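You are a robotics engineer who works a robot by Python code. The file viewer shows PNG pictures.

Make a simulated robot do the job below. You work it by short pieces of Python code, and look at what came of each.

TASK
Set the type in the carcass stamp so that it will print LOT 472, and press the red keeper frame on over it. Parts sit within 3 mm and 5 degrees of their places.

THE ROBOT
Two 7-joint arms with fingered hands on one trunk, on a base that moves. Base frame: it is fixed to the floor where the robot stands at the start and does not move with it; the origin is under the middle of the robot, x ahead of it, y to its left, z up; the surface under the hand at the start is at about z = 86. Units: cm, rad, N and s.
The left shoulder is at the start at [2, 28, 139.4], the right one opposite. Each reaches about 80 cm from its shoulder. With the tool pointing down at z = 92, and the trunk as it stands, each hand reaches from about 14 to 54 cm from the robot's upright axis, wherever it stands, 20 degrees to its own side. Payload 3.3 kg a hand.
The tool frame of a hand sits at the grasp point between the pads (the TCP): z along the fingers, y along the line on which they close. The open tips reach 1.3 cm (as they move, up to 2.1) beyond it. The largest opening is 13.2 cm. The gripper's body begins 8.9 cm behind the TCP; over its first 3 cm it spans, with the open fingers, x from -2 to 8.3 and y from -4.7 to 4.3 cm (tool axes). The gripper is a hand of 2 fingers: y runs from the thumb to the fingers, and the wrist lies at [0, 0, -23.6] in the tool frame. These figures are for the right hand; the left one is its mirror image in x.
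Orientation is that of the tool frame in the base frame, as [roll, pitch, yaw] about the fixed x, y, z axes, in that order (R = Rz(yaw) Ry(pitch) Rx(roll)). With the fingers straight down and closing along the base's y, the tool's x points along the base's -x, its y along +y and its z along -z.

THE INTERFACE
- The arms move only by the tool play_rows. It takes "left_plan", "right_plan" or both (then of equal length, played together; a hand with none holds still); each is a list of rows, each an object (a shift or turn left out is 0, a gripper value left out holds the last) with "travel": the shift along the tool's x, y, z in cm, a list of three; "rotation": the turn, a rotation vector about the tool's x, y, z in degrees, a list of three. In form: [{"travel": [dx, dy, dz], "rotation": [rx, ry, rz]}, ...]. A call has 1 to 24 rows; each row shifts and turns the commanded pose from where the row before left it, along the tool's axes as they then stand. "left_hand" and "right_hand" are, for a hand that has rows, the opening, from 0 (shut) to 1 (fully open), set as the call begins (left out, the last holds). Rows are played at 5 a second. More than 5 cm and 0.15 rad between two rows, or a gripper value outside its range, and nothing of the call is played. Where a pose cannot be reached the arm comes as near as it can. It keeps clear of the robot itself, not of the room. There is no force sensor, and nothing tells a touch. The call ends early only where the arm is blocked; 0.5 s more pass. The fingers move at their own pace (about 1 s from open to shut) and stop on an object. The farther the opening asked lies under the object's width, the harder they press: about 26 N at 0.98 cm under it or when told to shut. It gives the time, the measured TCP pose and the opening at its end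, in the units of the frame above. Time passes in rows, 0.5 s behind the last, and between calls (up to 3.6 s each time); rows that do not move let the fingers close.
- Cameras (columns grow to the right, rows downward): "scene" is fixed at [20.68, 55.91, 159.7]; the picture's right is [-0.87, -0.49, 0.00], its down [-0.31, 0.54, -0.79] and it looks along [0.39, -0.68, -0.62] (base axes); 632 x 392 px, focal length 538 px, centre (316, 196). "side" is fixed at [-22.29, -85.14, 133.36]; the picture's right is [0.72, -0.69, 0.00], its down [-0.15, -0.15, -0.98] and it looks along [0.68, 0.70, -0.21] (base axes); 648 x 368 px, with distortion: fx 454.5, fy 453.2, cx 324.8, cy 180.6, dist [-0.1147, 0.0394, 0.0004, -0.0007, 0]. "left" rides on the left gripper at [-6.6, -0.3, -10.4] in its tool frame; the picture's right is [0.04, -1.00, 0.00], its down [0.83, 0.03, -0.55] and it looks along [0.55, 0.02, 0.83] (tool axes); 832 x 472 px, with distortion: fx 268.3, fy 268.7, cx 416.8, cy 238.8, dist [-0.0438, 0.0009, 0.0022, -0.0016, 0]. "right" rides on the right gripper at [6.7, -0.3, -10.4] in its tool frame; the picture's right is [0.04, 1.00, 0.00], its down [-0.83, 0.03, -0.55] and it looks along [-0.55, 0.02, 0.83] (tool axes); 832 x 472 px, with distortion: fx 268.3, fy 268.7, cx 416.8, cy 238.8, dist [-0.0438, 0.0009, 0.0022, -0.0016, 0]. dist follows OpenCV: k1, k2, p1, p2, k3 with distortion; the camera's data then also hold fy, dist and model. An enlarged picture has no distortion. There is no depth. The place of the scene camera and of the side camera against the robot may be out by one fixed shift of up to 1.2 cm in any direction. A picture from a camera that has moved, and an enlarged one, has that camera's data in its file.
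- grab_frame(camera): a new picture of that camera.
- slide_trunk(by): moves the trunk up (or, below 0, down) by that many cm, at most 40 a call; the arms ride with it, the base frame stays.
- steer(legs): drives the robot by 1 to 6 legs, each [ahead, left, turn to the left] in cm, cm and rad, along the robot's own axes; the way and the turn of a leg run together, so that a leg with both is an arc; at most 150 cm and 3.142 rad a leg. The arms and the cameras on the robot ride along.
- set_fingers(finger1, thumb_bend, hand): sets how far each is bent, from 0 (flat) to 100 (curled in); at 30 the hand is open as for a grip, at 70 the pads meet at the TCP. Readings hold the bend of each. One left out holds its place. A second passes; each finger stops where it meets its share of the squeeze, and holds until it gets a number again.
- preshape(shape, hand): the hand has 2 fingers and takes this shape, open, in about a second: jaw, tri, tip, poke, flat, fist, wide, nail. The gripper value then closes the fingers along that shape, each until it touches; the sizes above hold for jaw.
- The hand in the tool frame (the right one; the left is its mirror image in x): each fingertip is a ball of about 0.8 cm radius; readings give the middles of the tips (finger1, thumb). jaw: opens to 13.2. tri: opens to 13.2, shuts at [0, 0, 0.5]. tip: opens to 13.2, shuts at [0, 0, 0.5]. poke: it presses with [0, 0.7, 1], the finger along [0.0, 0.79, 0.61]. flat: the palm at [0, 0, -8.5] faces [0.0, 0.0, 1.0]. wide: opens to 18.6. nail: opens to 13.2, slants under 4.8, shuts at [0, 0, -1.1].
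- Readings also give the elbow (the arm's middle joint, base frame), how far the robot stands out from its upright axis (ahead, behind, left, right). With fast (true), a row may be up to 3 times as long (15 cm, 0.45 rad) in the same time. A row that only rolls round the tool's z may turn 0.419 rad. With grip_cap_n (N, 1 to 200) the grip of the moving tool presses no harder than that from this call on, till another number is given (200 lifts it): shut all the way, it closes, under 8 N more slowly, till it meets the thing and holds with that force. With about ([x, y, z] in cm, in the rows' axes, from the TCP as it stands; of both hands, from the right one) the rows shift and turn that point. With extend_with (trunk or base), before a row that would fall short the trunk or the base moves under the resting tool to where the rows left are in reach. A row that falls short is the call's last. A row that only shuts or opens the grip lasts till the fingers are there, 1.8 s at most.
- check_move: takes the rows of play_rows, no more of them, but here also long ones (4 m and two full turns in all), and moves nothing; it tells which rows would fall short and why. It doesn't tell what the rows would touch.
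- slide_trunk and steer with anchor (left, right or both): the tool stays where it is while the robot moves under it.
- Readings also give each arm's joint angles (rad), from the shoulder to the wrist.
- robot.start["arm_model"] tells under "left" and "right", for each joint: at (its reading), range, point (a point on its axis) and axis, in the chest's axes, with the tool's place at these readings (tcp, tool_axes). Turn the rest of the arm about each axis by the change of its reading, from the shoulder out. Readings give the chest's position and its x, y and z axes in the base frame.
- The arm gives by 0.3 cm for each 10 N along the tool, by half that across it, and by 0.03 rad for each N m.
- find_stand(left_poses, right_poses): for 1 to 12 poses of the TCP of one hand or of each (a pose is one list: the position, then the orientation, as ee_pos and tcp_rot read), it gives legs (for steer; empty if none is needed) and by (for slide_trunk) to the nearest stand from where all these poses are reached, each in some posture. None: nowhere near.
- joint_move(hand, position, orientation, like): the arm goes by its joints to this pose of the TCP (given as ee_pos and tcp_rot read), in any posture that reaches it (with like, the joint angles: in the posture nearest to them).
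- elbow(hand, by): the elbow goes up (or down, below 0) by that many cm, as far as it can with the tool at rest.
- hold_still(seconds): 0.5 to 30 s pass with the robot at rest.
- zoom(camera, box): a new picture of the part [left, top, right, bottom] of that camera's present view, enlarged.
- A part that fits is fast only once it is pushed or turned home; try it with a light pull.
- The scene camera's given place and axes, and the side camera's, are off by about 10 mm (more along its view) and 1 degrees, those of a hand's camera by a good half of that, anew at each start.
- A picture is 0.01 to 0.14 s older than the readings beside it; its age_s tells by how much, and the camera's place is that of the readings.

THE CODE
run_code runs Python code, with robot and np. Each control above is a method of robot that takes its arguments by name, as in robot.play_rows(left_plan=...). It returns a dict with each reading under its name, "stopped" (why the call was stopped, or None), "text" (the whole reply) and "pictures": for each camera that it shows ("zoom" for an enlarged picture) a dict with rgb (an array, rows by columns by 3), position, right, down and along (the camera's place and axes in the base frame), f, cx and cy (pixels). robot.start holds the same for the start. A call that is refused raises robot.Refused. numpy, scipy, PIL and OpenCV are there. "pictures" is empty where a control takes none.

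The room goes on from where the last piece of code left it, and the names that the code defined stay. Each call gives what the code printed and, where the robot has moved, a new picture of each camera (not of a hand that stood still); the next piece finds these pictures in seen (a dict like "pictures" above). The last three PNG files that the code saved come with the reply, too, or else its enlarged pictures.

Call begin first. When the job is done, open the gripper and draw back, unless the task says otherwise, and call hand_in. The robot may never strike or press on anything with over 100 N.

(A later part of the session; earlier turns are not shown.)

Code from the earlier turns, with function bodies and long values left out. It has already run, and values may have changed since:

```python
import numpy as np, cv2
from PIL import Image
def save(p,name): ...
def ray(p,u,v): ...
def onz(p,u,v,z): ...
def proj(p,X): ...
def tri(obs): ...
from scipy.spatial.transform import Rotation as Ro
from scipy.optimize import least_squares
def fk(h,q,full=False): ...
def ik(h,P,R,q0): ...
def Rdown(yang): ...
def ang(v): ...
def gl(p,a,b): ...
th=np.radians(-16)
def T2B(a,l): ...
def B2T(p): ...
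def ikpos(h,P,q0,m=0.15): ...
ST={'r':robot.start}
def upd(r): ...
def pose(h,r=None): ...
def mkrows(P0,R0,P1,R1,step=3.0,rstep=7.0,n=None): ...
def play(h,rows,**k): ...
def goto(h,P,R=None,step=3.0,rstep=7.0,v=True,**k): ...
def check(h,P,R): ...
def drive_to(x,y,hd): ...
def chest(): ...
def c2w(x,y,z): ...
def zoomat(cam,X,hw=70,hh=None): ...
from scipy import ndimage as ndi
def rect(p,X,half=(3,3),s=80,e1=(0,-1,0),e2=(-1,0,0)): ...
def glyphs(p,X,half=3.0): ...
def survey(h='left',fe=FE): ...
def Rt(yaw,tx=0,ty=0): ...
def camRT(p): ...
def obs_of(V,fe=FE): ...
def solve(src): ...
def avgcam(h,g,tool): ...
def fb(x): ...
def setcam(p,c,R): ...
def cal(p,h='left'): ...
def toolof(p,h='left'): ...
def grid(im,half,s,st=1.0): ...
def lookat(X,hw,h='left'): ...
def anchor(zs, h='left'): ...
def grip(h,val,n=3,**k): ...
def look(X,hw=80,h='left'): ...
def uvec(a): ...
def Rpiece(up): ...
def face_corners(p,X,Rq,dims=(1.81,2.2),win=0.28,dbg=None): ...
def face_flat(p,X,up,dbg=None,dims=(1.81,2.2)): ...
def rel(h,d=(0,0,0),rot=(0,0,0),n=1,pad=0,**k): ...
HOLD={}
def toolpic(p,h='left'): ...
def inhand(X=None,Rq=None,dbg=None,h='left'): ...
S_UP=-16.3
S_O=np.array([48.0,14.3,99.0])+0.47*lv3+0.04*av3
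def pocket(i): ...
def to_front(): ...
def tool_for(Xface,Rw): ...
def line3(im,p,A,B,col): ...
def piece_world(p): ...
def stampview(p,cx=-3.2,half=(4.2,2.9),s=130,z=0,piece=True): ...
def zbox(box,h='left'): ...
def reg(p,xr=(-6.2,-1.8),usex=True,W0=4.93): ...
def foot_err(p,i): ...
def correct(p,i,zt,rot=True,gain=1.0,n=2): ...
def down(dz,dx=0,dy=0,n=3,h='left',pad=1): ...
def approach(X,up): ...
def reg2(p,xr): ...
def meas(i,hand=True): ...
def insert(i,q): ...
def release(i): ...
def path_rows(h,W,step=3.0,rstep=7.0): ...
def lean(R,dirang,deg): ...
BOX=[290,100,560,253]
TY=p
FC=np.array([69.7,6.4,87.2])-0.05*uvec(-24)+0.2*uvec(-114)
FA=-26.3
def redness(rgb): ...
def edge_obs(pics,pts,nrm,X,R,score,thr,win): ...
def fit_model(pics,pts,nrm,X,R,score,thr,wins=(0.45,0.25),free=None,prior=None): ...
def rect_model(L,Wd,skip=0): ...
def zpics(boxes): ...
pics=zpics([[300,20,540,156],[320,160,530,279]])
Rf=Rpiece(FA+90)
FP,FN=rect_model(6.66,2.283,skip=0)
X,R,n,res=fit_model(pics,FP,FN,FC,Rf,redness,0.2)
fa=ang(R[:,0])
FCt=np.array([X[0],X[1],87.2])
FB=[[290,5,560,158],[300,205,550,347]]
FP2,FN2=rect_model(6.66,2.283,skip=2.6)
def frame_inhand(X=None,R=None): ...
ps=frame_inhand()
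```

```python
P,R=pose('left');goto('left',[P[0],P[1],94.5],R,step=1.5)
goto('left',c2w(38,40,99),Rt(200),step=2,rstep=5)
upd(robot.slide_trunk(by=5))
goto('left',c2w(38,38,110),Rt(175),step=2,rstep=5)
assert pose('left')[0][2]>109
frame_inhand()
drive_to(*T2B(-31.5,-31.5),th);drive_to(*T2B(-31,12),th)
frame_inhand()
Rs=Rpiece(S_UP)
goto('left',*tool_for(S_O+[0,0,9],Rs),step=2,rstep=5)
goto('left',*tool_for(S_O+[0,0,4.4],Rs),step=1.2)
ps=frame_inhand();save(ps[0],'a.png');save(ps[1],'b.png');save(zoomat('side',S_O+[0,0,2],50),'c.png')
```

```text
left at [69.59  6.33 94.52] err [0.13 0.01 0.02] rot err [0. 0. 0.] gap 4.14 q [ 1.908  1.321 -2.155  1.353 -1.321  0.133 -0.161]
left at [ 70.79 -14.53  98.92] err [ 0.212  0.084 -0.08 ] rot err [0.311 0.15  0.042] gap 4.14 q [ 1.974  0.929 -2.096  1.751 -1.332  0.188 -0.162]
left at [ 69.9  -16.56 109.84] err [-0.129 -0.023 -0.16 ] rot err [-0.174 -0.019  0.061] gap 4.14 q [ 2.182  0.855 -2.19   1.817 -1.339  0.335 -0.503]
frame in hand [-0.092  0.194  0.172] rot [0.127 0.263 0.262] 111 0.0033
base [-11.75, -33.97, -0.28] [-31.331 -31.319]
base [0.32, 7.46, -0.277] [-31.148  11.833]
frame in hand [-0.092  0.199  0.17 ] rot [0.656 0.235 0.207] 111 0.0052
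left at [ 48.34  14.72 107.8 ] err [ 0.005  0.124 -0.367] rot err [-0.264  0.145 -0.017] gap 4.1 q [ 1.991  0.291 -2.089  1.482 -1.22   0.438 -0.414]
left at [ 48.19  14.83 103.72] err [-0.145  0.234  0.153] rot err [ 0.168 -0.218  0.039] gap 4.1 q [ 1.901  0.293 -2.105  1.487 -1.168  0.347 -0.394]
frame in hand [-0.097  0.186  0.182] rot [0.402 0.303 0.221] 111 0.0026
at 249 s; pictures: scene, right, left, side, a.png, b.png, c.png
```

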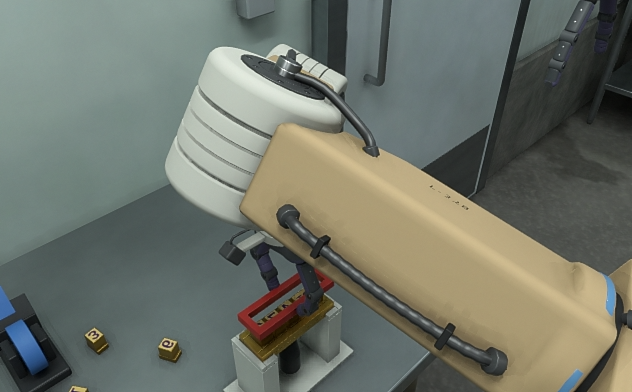

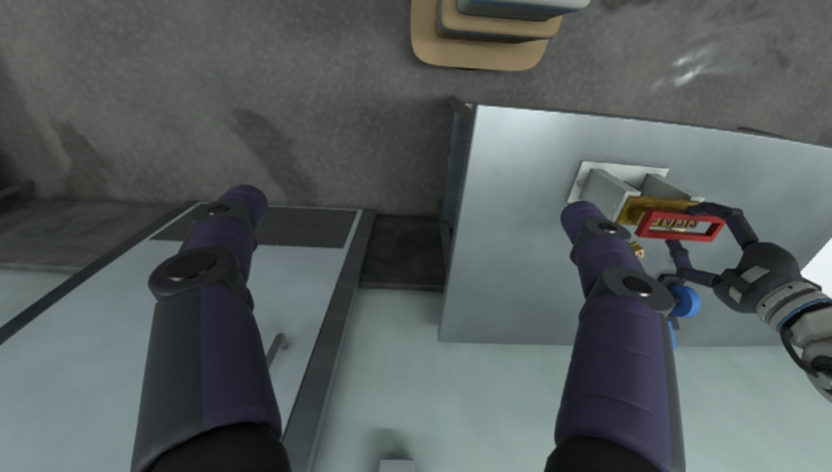

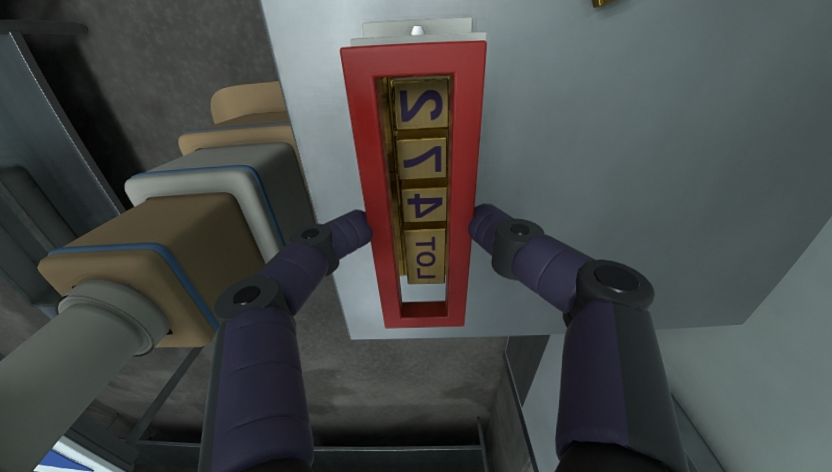

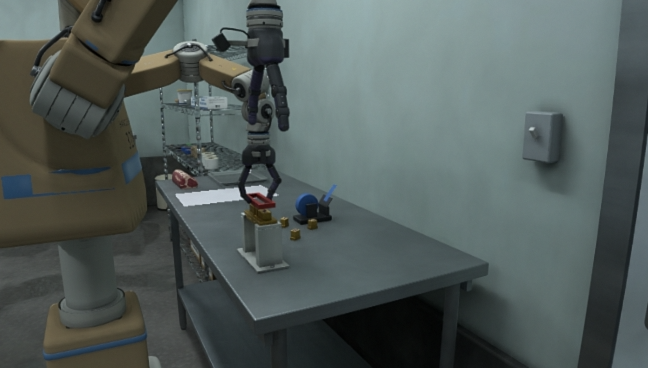

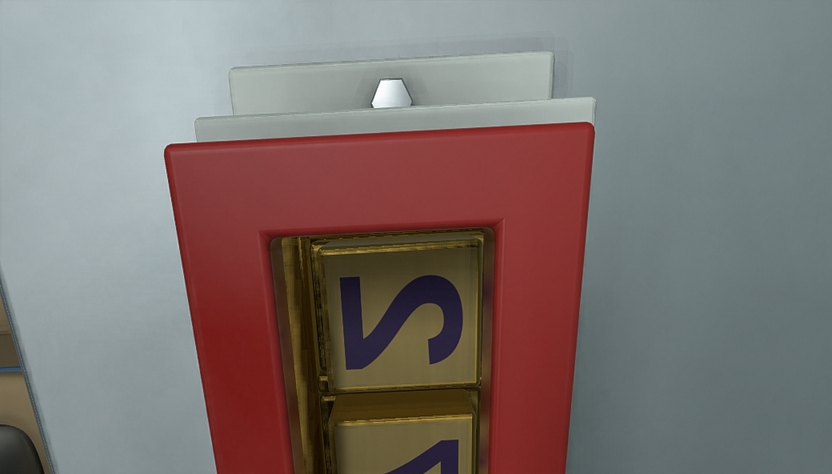

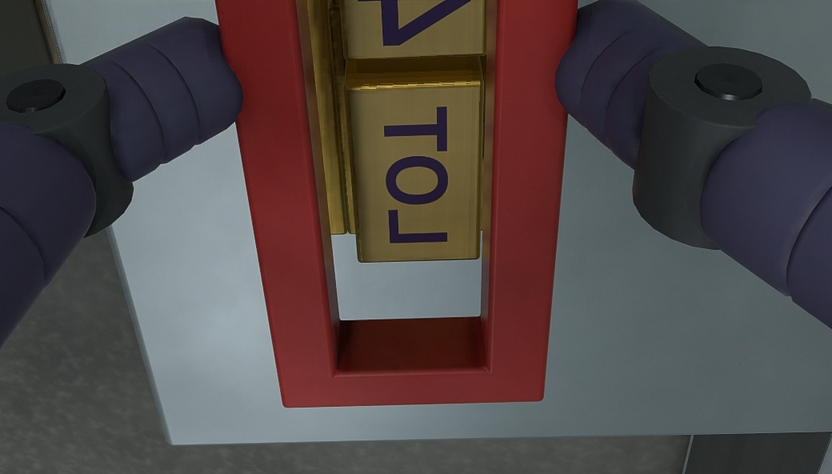

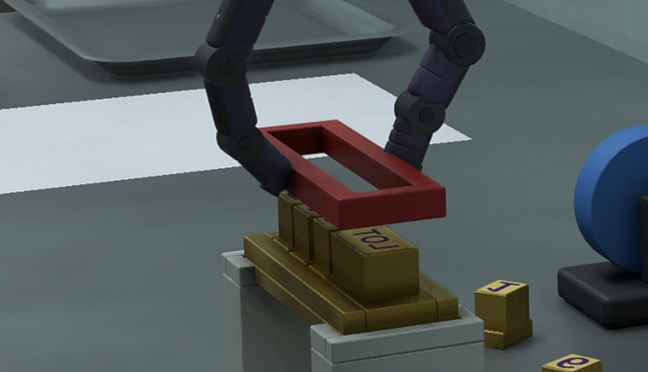

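```python
GX={'2':(-5.45,-3.85),'7':(-3.05,-1.45),'4':(-0.7,1.0),'T':(1.95,3.09),'O':(3.09,4.29),'L':(4.29,5.35)}
def glyphline(p):
    s=100;half=(6.2,1.35);im,Wd=rect(p,S_O+[0,0,2],half,s,Rs[:,0],-Rs[:,1]);f=cv2.GaussianBlur(im.astype(np.float32),(0,0),1)
    pur=(f[...,2]>f[...,1]*1.1+1)&(f[...,2]>f[...,0]*0.95)&(f[...,0]>f[...,1]*1.0);lab,n=ndi.label(pur);out={}
    for i in range(1,n+1):
        m=lab==i;A=m.sum()/s/s
        if A<0.2 or A>1.6 or m[0].any() or m[-1].any(): continue
        c=Wd[m].mean(0);cl=(c-S_O)@Rs
        for k,(a,b) in GX.items():
            if a<cl[0]<b: out[k]=(c,A)
    return out
G0=glyphline(TY);GREF={k:v[0]-Rs@np.array([0.03,-0.027,0]) for k,v in G0.items()}
print({k:((v[0]-S_O)@Rs,round(v[1],3)) for k,v in G0.items()})
def regtype():
    ps=zpics([[300,50,540,186],[310,175,540,305]]);ob=[]
    for p in ps:
        for k,(c,A) in glyphline(p).items():
            if abs(A/G0[k][1]-1)<0.12: ob.append((k,c))
    cam,Rc_=camRT(ps[0])
    def f(x):
        Rr=Ro.from_rotvec(x[3:]).as_matrix();res=[]
        for k,c in ob:
            d=Rr@(c-cam);o=cam+x[:3];hit=o+d*(101-o[2])/d[2];res+=list((hit-GREF[k])[:2]/0.01)
        return np.r_[res,x[:2]/0.2,x[2]/0.06,x[3:5]/0.002,x[5]/0.02]
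    s=least_squares(f,np.zeros(6));print('regtype',[k for k,_ in ob],s.x[:3],np.degrees(s.x[3:]),round(np.abs(s.fun[:-6]).max()*0.01,3))
    return setcam(ps[0],cam+s.x[:3],Ro.from_rotvec(s.x[3:]).as_matrix()@Rc_)
def frame_err(q):
    Xf,Rw=piece_world(q);return (Xf-1.2*Rw[:,2]-S_O)@Rs,Ro.from_matrix(Rs.T@Rw).as_rotvec()
def fmeas(hand=True):
    if hand: frame_inhand()
    q=regtype();e,rv=frame_err(q);print('  => frame underside',e,np.degrees(rv));return q
def fcorrect(q,zt,rot=True,n=1,gain=1):
    e,rv=frame_err(q);Pt,Rtt=toolof(q);d=Rs@np.array([-e[0]*gain,-e[1]*gain,zt-e[2]])
    rr=-Rtt.T@Rs@rv if rot else np.zeros(3);c=HOLD['X']-1.2*HOLD['R'][:,2]
    return rel('left',Rtt.T@d-np.cross(rr,c),np.degrees(rr),n=n,pad=1)
q=fmeas(False)
fcorrect(q,2.5,n=2);q=fmeas()
ps=HOLD['ps'];save(ps[0],'a.png');save(ps[1],'b.png')
```

```text
{'4': (array([ 0.098, -0.003,  2.   ]), np.float64(1.102)), '2': (array([-4.653, -0.055,  2.   ]), np.float64(1.106)), '7': (array([-2.302,  0.158,  2.   ]), np.float64(0.823)), 'O': (array([ 3.681, -0.01 ,  2.   ]), np.float64(0.551)), 'T': (array([2.568, 0.142, 2.   ]), np.float64(0.323)), 'L': (array([ 4.935, -0.148,  2.   ]), np.float64(0.304))}
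regtype ['2', '7', '4', 'O', 'T', 'L'] [-0.019 -0.018  0.03 ] [-0.025  0.009  0.089] 0.002
  => frame underside [-0.119 -0.194  3.423] [-0.106  0.072  0.112]
frame in hand [-0.097  0.186  0.181] rot [0.398 0.306 0.222] 111 0.0026
regtype ['2', '7', '4', 'O', 'T', 'L'] [-0.006 -0.036  0.003] [-0.002  0.     0.109] 0.002
  => frame underside [-0.113  0.014  2.443] [-0.26   0.118  0.136]
at 250 s; pictures: scene, left, side, a.png, b.png
```

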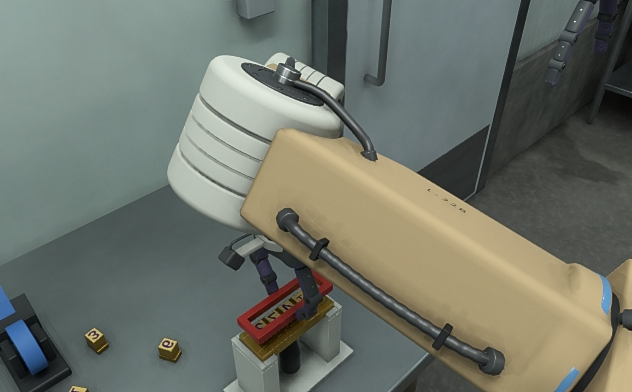

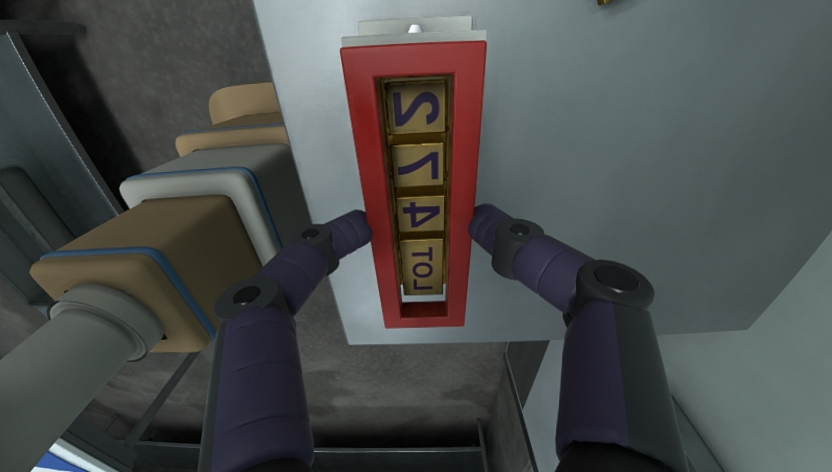

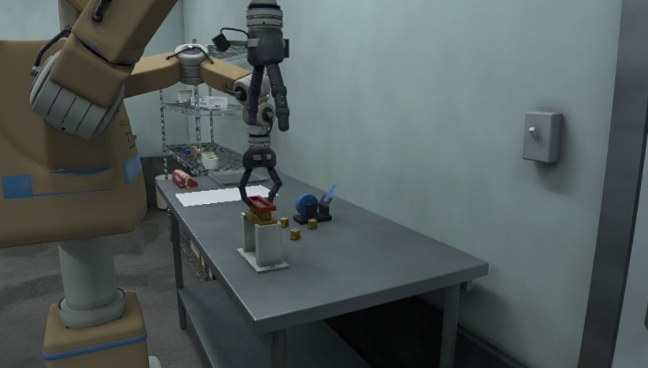

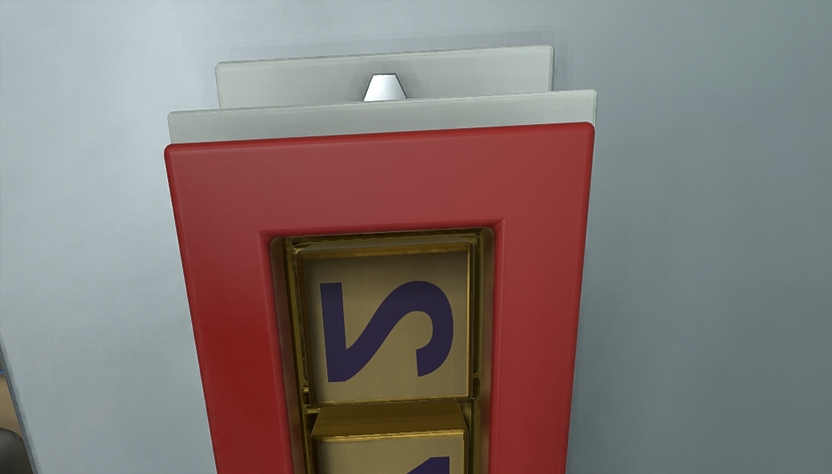

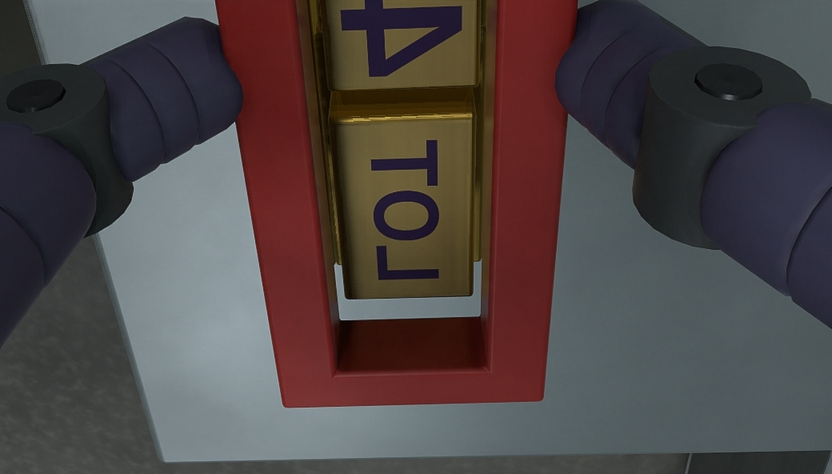

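```python
ok=False
for it in range(6):
    e,rv=frame_err(q)
    if it>0 and abs(e[0])<0.05 and abs(e[1])<0.03 and abs(rv[2])<0.004: ok=True;break
    fcorrect(q,2.3,rot=abs(rv[2])>0.003);q=fmeas(False)
R0=HOLD['R'].copy();X0=HOLD['X'].copy()
if ok:
  for zt in [1.8,1.3,0.8]:
    fcorrect(q,zt,rot=False,n=3,gain=0.6);q=fmeas();e,rv=frame_err(q)
    tilt=np.degrees(np.linalg.norm(Ro.from_matrix(HOLD['R']@R0.T).as_rotvec()))
    if e[2]>zt+0.2 or tilt>1.2 or abs(HOLD['X'][2]-X0[2])>0.1: print('CHECK',tilt);break
ps=HOLD['ps'];save(ps[0],'a.png');save(ps[1],'b.png');save(zoomat('side',S_O+[0,0,1],50),'c.png')
```

```text
regtype ['2', '7', '4', 'O', 'T', 'L'] [-0.045 -0.041  0.02 ] [-0.024  0.01   0.113] 0.004
  => frame underside [-0.049  0.023  2.35 ] [-0.113  0.146  0.132]
frame in hand [-0.097  0.172  0.177] rot [0.154 0.29  0.221] 111 0.0025
regtype ['2', '7', '4', 'O', 'T', 'L'] [-0.055 -0.081  0.008] [-0.01   0.005  0.078] 0.005
  => frame underside [-0.016  0.011  1.779] [-0.327  0.069  0.132]
frame in hand [-0.097  0.169  0.175] rot [0.161 0.258 0.236] 111 0.0027
regtype ['2', '7', '4', 'O', 'T', 'L'] [-0.007 -0.031 -0.073] [ 0.041 -0.012  0.084] 0.004
  => frame underside [-0.018 -0.026  1.274] [-0.321  0.153  0.075]
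frame in hand [-0.097  0.169  0.175] rot [0.115 0.293 0.214] 111 0.0024
regtype ['2', '7', '4', 'O', 'T'] [-0.042 -0.071  0.055] [-0.008  0.003  0.016] 0.021
  => frame underside [0.015 0.042 0.894] [-0.326  0.138  0.032]
at 254 s; pictures: scene, left, side, a.png, b.png, c.png
```

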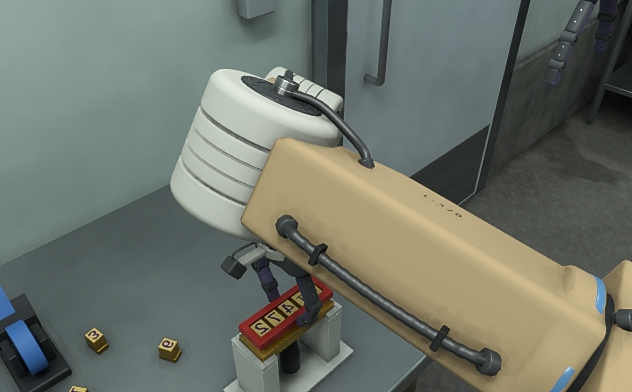

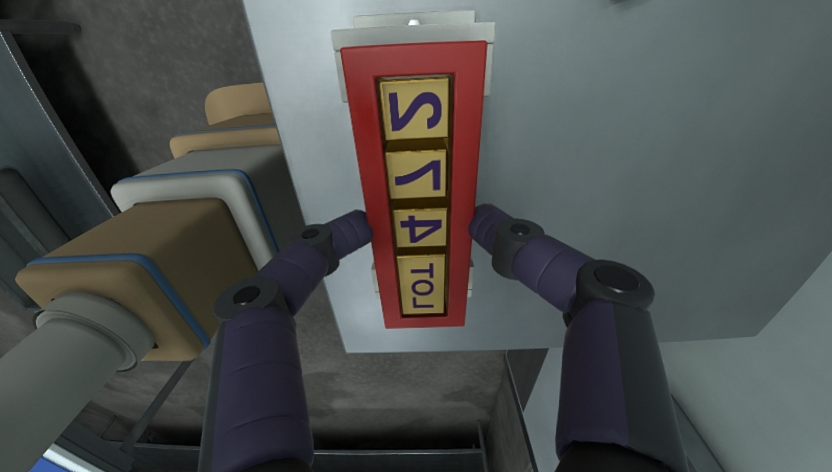

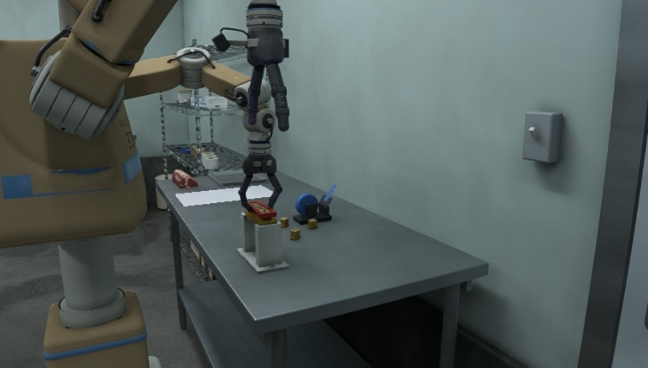

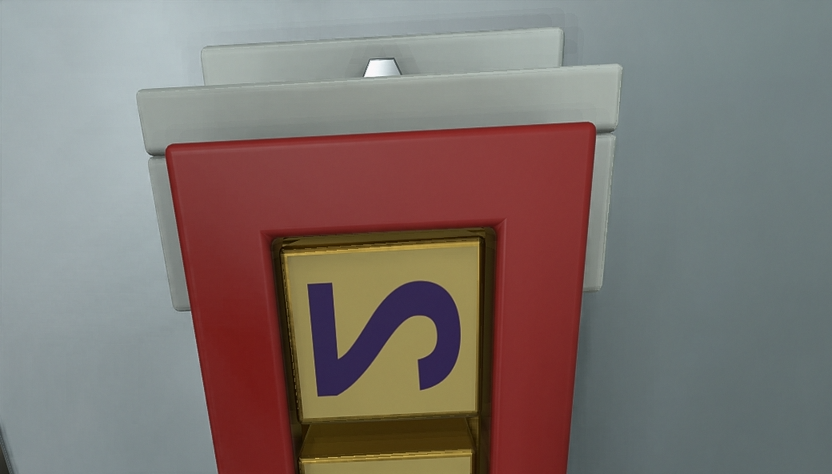

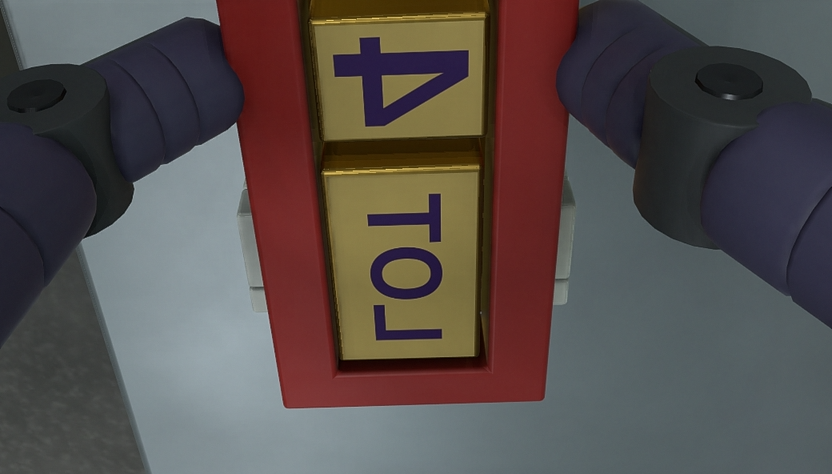

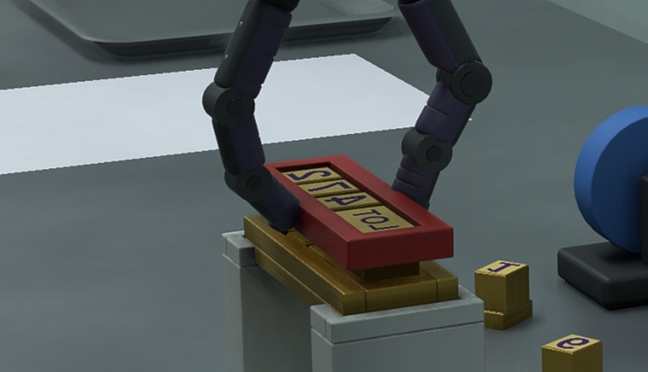

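```python
for zt in [0.55,0.25,-0.05]:
    fcorrect(q,zt,rot=False,n=3,gain=0.6);q=fmeas();e,rv=frame_err(q);print(pose('left')[0],ST['r']['left_fingertips'])
    tilt=np.degrees(np.linalg.norm(Ro.from_matrix(HOLD['R']@R0.T).as_rotvec()))
    if e[2]>zt+0.15 or tilt>1.2 or abs(HOLD['X'][2]-X0[2])>0.08: print('CHECK',tilt);break
ps=HOLD['ps'];save(ps[0],'a.png');save(zoomat('scene',S_O+[0,0,1],55),'b.png');save(zoomat('side',S_O+[0,0,1],50),'c.png')
```

```text
frame in hand [-0.096  0.172  0.174] rot [ 0.126 -0.282  0.135] 111 0.0026
regtype ['2', '7', '4', 'O', 'T'] [-0.05  -0.105 -0.134] [ 0.129 -0.04  -0.017] 0.034
  => frame underside [0.048 0.05  0.583] [-0.372  0.852  0.098]
[ 48.4   14.62 101.02] [[-0.04, 3.03, 0.5], [-0.03, -2.69, 0.38]]
frame in hand [-0.097  0.169  0.173] rot [0.096 0.242 0.209] 104 0.0026
regtype ['2', '4', '7', 'O', 'T'] [ 0.01  -0.035 -0.012] [-0.052  0.018 -0.004] 0.029
  => frame underside [-0.109 -0.01   0.216] [-0.439  0.127  0.076]
[ 48.3   14.8  100.55] [[-0.04, 3.03, 0.5], [-0.03, -2.69, 0.38]]
frame in hand [-0.103  0.173  0.163] rot [0.306 0.636 0.204] 94 0.0031
regtype ['2', '4', '7', 'T'] [ 0.049 -0.004  0.026] [-0.05   0.014  0.068] 0.029
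  => frame underside [-0.04  -0.002  0.015] [-0.066 -0.283  0.131]
[ 48.19  14.75 100.37] [[-0.04, 3.03, 0.5], [-0.04, -2.62, 0.4]]
at 257 s; pictures: scene, left, side, a.png, b.png, c.png
```

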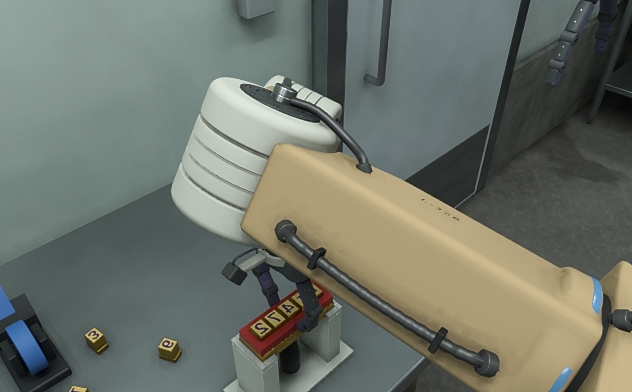

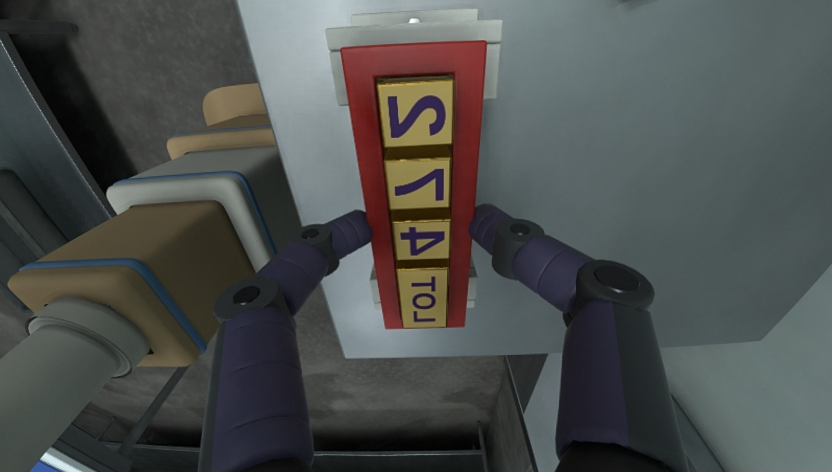

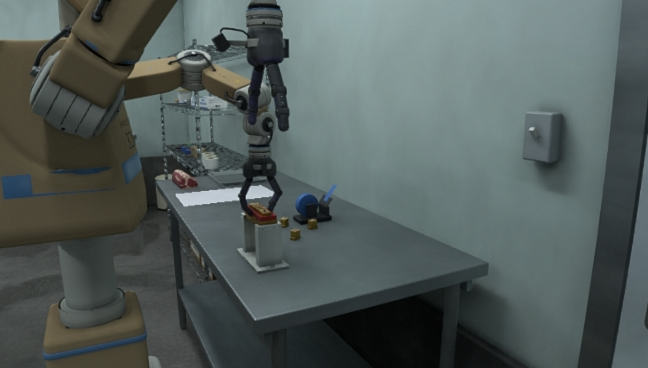

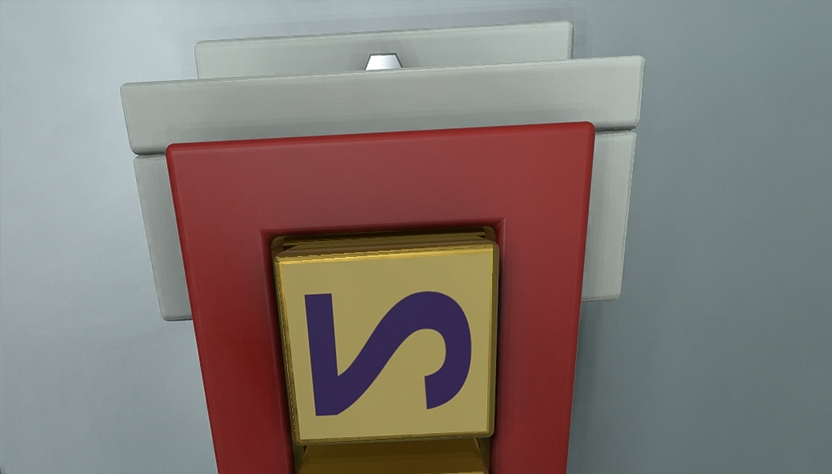

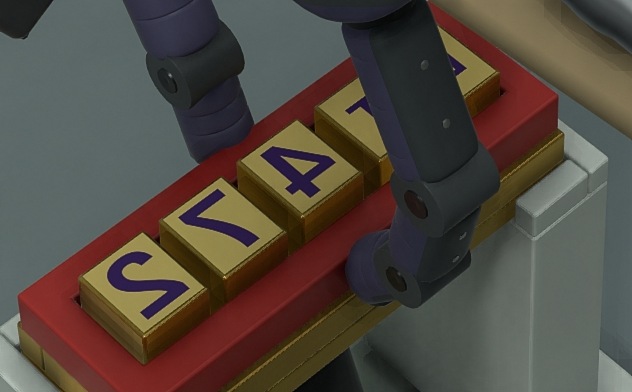

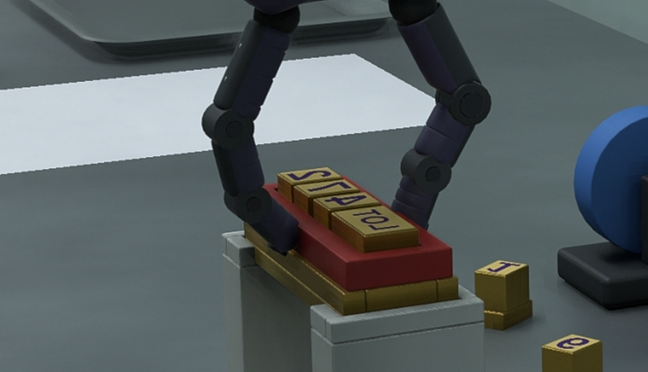

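```python
down(0.4,n=3,pad=2);q=fmeas();print(pose('left')[0],ST['r']['left_fingertips'])
down(0.4,n=3,pad=4);q=fmeas();print(pose('left')[0],ST['r']['left_fingertips']);print(ST['r']['text'][:300])
ps=HOLD['ps'];save(ps[1],'a.png');save(zoomat('side',S_O+[0,0,1],50),'c.png')
```

```text
frame in hand [-0.115  0.178  0.066] rot [0.324 0.653 0.19 ] 94 0.0029
regtype ['2', '4', '7', 'T'] [-0.018  0.047  0.014] [-0.045  0.017  0.065] 0.031
  => frame underside [-0.006  0.012  0.025] [ 0.094 -0.396  0.064]
[ 48.29  14.56 100.3 ] [[0.0, 2.98, 0.51], [-0.04, -2.62, 0.4]]
frame in hand [-0.118  0.216 -0.024] rot [0.26  0.626 0.182] 94 0.003
regtype ['2', '4', '7', 'T'] [-0.044  0.012 -0.048] [0.003 0.004 0.09 ] 0.022
  => frame underside [-0.005  0.011  0.025] [ 0.077 -0.336  0.072]
[ 48.39  14.57 100.17] [[0.0, 2.98, 0.51], [-0.04, -2.62, 0.4]]
t: 259.2
left_ee_pos: [48.39, 14.57, 100.17]
left_tcp_rot: [3.14, 0.005, -1.852]
left_finger_gap: 4.23
left_shape: jaw
left_bend: [57.0, 58.0]
left_fingertips: [[0.0, 2.98, 0.51], [-0.04, -2.62, 0.4]]
left_joint angles: [1.813, 0.274, -2.128, 1.435, -1.117, 0.29, -0.412]
left_elbow: [38.9, 31.11, 13
at 259 s; pictures: scene, side, a.png, c.png
```

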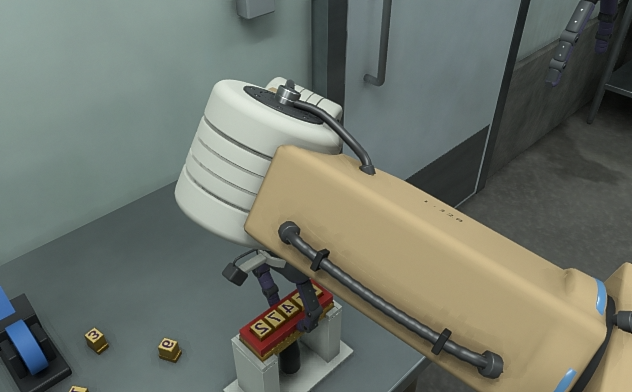

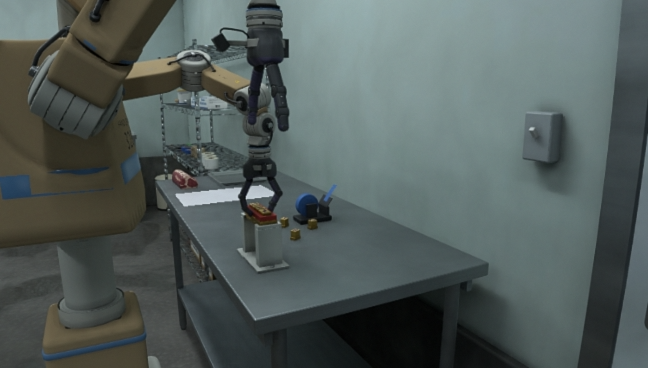

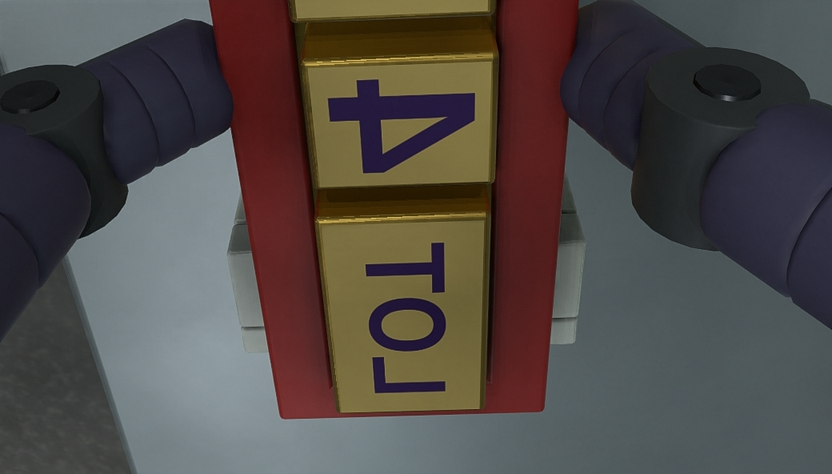

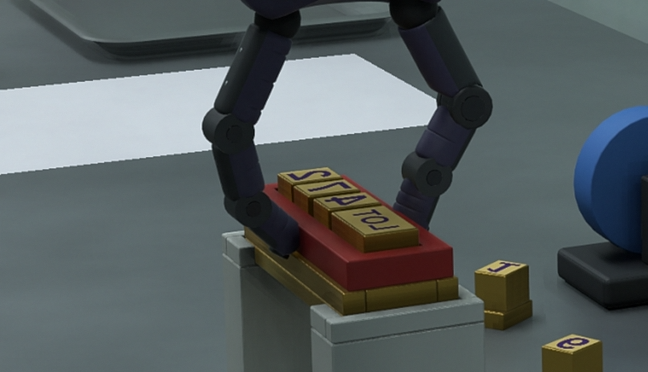

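```python
def sidepic():
    return robot.zoom(camera='side',box=[238,200,292,232])['pictures']['zoom']['rgb']
ims=[sidepic()]
for dz in [-0.55,-0.15,-0.15,-0.15]:
    down(dz,n=2,pad=2);q=fmeas();print(dz,pose('left')[0],'frame top by arm',piece_world(zbox(BOX))[0][2]);ims.append(sidepic())
    if frame_err(q)[0][2]>0.15: break
while len(ims)<6: ims.append(ims[0]*0)
Image.fromarray(np.vstack([np.hstack(ims[0:2]),np.hstack(ims[2:4]),np.hstack(ims[4:6])])).save('a.png')
```

```text
frame in hand [-0.107  0.213  0.074] rot [0.38  0.635 0.169] 94 0.0032
regtype ['2', '4', '7', 'T'] [0.049 0.041 0.056] [-0.066  0.02   0.083] 0.028
  => frame underside [0.001 0.019 0.016] [ 0.132 -0.392  0.141]
-0.55 [ 48.32  14.54 100.14] frame top by arm 100.15277356495257
frame in hand [-0.102  0.199  0.107] rot [0.381 0.629 0.181] 94 0.0031
regtype ['2', '4', '7', 'T'] [0.058 0.045 0.055] [-0.065  0.019 -0.011] 0.029
  => frame underside [-0.002  0.014  0.017] [ 0.127 -0.388  0.041]
-0.15 [ 48.3   14.54 100.17] frame top by arm 100.15548818067963
frame in hand [-0.107  0.19   0.139] rot [0.498 0.651 0.19 ] 94 0.0032
regtype ['2', '4', '7', 'T'] [-0.014 -0.017  0.023] [-0.061  0.021  0.059] 0.037
  => frame underside [-0.014  0.013  0.032] [ 0.071 -0.26   0.056]
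-0.15 [ 48.23  14.62 100.38] frame top by arm 100.20263504490563
frame in hand [-0.108  0.19   0.166] rot [0.502 0.642 0.187] 94 0.0032
regtype ['2', '4', '7', 'T'] [-0.015 -0.011  0.024] [-0.07   0.024  0.115] 0.037
  => frame underside [-0.015  0.014  0.034] [ 0.007 -0.261  0.113]
-0.15 [ 48.23  14.62 100.4 ] frame top by arm 100.20142513404153
at 263 s; pictures: scene, side, a.png
```

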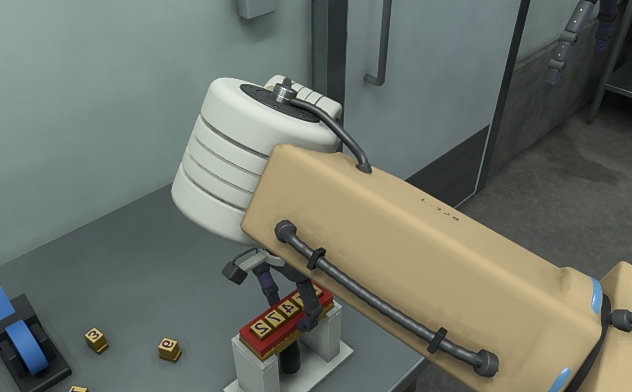

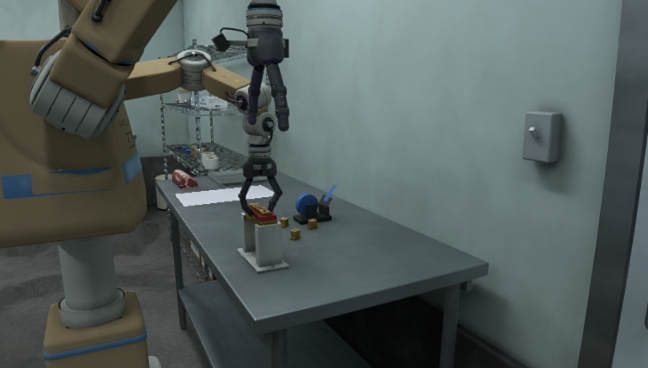

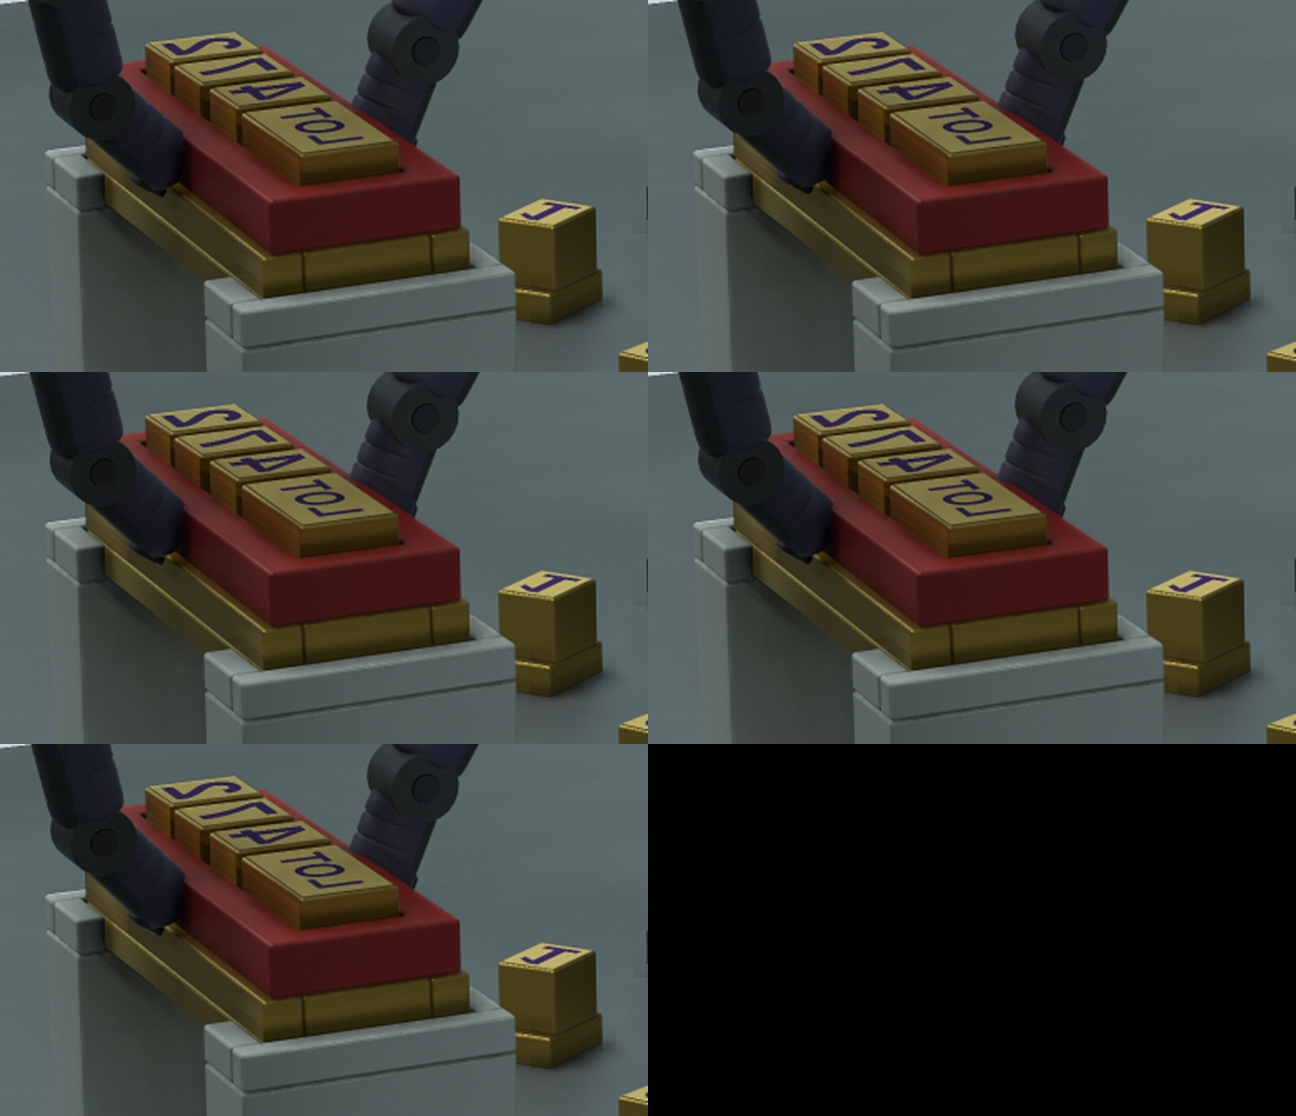

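```python
ims=[sidepic()];tot=0
for dz in [-0.15,-0.15,-0.12]:
    down(dz,n=2,pad=2);tot+=dz;q=fmeas();zt=piece_world(zbox(BOX))[0][2];print(dz,pose('left')[0],'frame top by arm',zt);ims.append(sidepic())
    if frame_err(q)[0][2]>0.12 or zt>100.36: break
while len(ims)<4: ims.append(ims[0]*0)
Image.fromarray(np.vstack([np.hstack(ims[0:2]),np.hstack(ims[2:4])])).save('a.png');print(tot)
```

```text
frame in hand [-0.094  0.15   0.217] rot [0.48  0.622 0.191] 94 0.003
regtype ['2', '4', '7', 'O', 'T'] [-0.031  0.069 -0.016] [-0.1    0.041 -0.011] 0.04
  => frame underside [-0.02   0.017  0.057] [ 0.106 -0.43   0.038]
-0.15 [ 48.31  14.6  100.52] frame top by arm 100.2613076982674
frame in hand [-0.098  0.166  0.187] rot [0.415 0.38  0.224] 111 0.0025
regtype ['2', '4', '7', 'O', 'T'] [ 0.023 -0.002  0.028] [-0.076  0.025  0.016] 0.032
  => frame underside [-0.111  0.009  0.357] [-0.042 -0.113 -0.015]
-0.15 [ 48.36  14.75 100.71] frame top by arm 100.52014772522698
-0.3
at 265 s; pictures: scene, left, side, a.png
```

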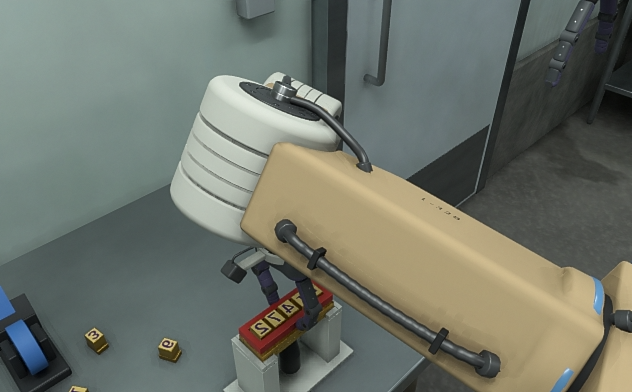

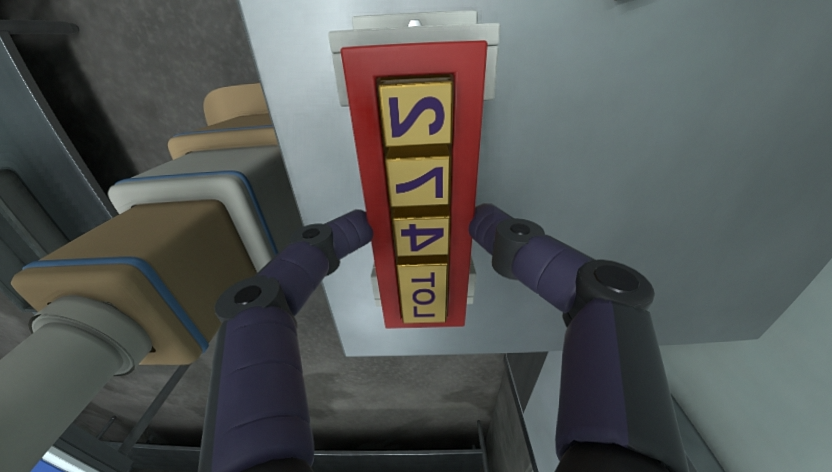

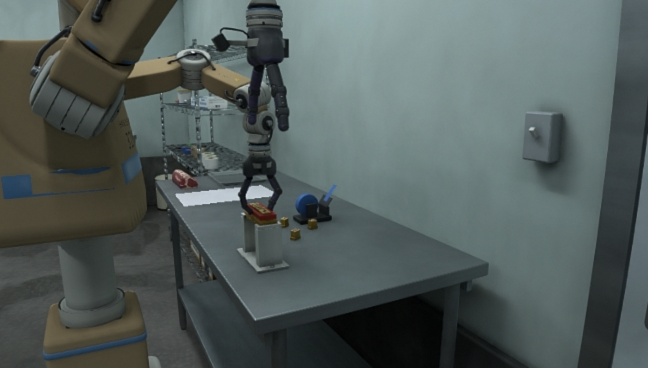

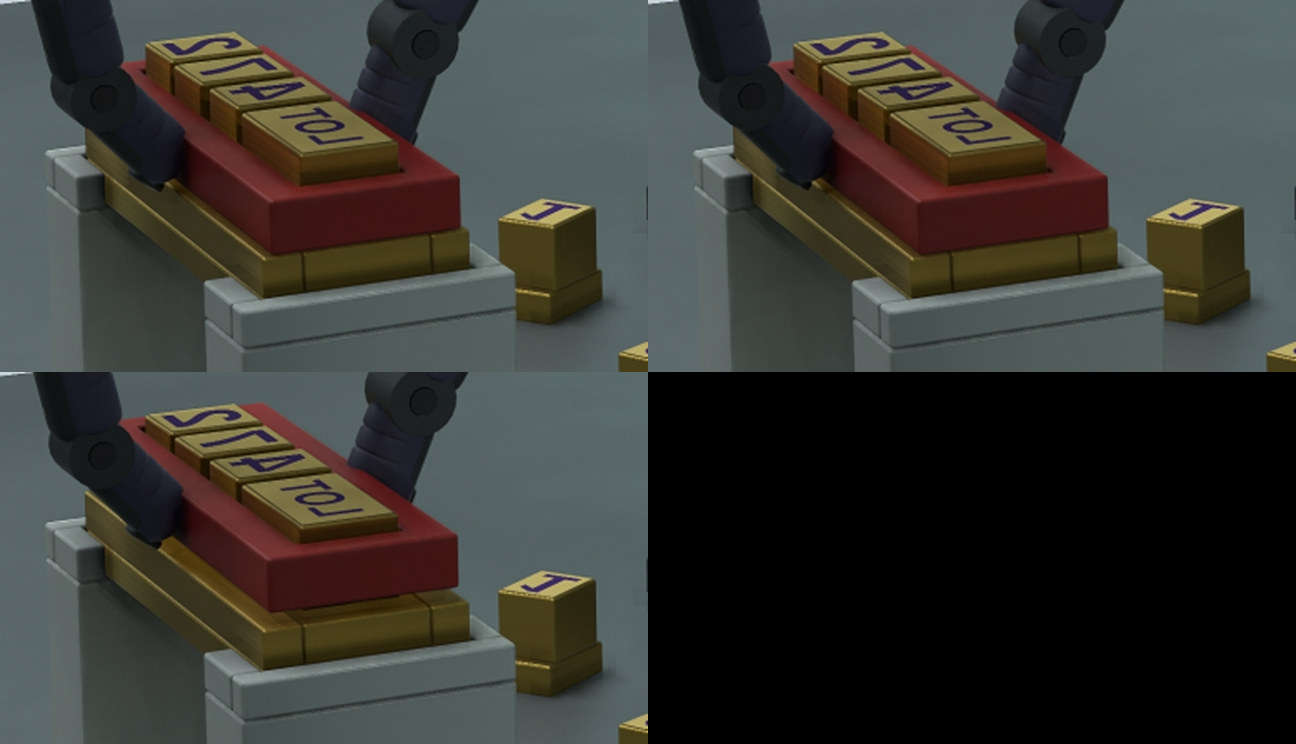

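```python
fcorrect(q,0.2,rot=False,n=2);q=fmeas()
fcorrect(q,-0.02,rot=False,n=3,gain=0.7);q=fmeas()
down(0.5,n=3,pad=1);q=fmeas()
down(0.5,n=3,pad=6);q=fmeas();print(pose('left')[0]);ims=[sidepic()]
down(-0.85,n=4,pad=2);q=fmeas();print(pose('left')[0]);ims.append(sidepic())
Image.fromarray(np.hstack(ims)).save('a.png')
```

```text
frame in hand [-0.107  0.165  0.184] rot [0.418 0.191 0.185] 111 0.0026
regtype ['2', '4', 'O', 'T'] [-0.033  0.067 -0.03 ] [ 0.031 -0.006  0.085] 0.003
  => frame underside [0.076 0.029 0.225] [-0.153  0.194  0.107]
frame in hand [-0.105  0.168  0.179] rot [0.53  0.637 0.201] 94 0.003
regtype ['2', '4', '7', 'T'] [0.032 0.016 0.07 ] [-0.08   0.025  0.026] 0.034
  => frame underside [-0.006  0.019  0.025] [ 0.01  -0.304  0.048]
frame in hand [-0.112  0.17   0.084] rot [0.373 0.642 0.194] 94 0.0034
regtype ['2', '4', '7', 'T'] [ 0.022  0.014 -0.028] [-0.021  0.008  0.147] 0.021
  => frame underside [-0.006  0.019  0.03 ] [ 0.055 -0.276  0.111]
frame in hand [-0.121  0.218 -0.041] rot [0.299 0.63  0.22 ] 94 0.0032
regtype ['2', '4', '7', 'T'] [0.077 0.096 0.001] [-0.015  0.004  0.028] 0.013
  => frame underside [0.008 0.017 0.02 ] [-0.002 -0.322  0.105]
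[ 48.26  14.44 100.24]
frame in hand [-0.117  0.194  0.103] rot [0.483 0.684 0.186] 94 0.0034
regtype ['2', '4', '7', 'T'] [0.039 0.112 0.042] [-0.053  0.019  0.022] 0.032
  => frame underside [0.008 0.021 0.022] [ 0.053 -0.344  0.024]
[ 48.33  14.44 100.28]
at 271 s; pictures: scene, left, side, a.png
```

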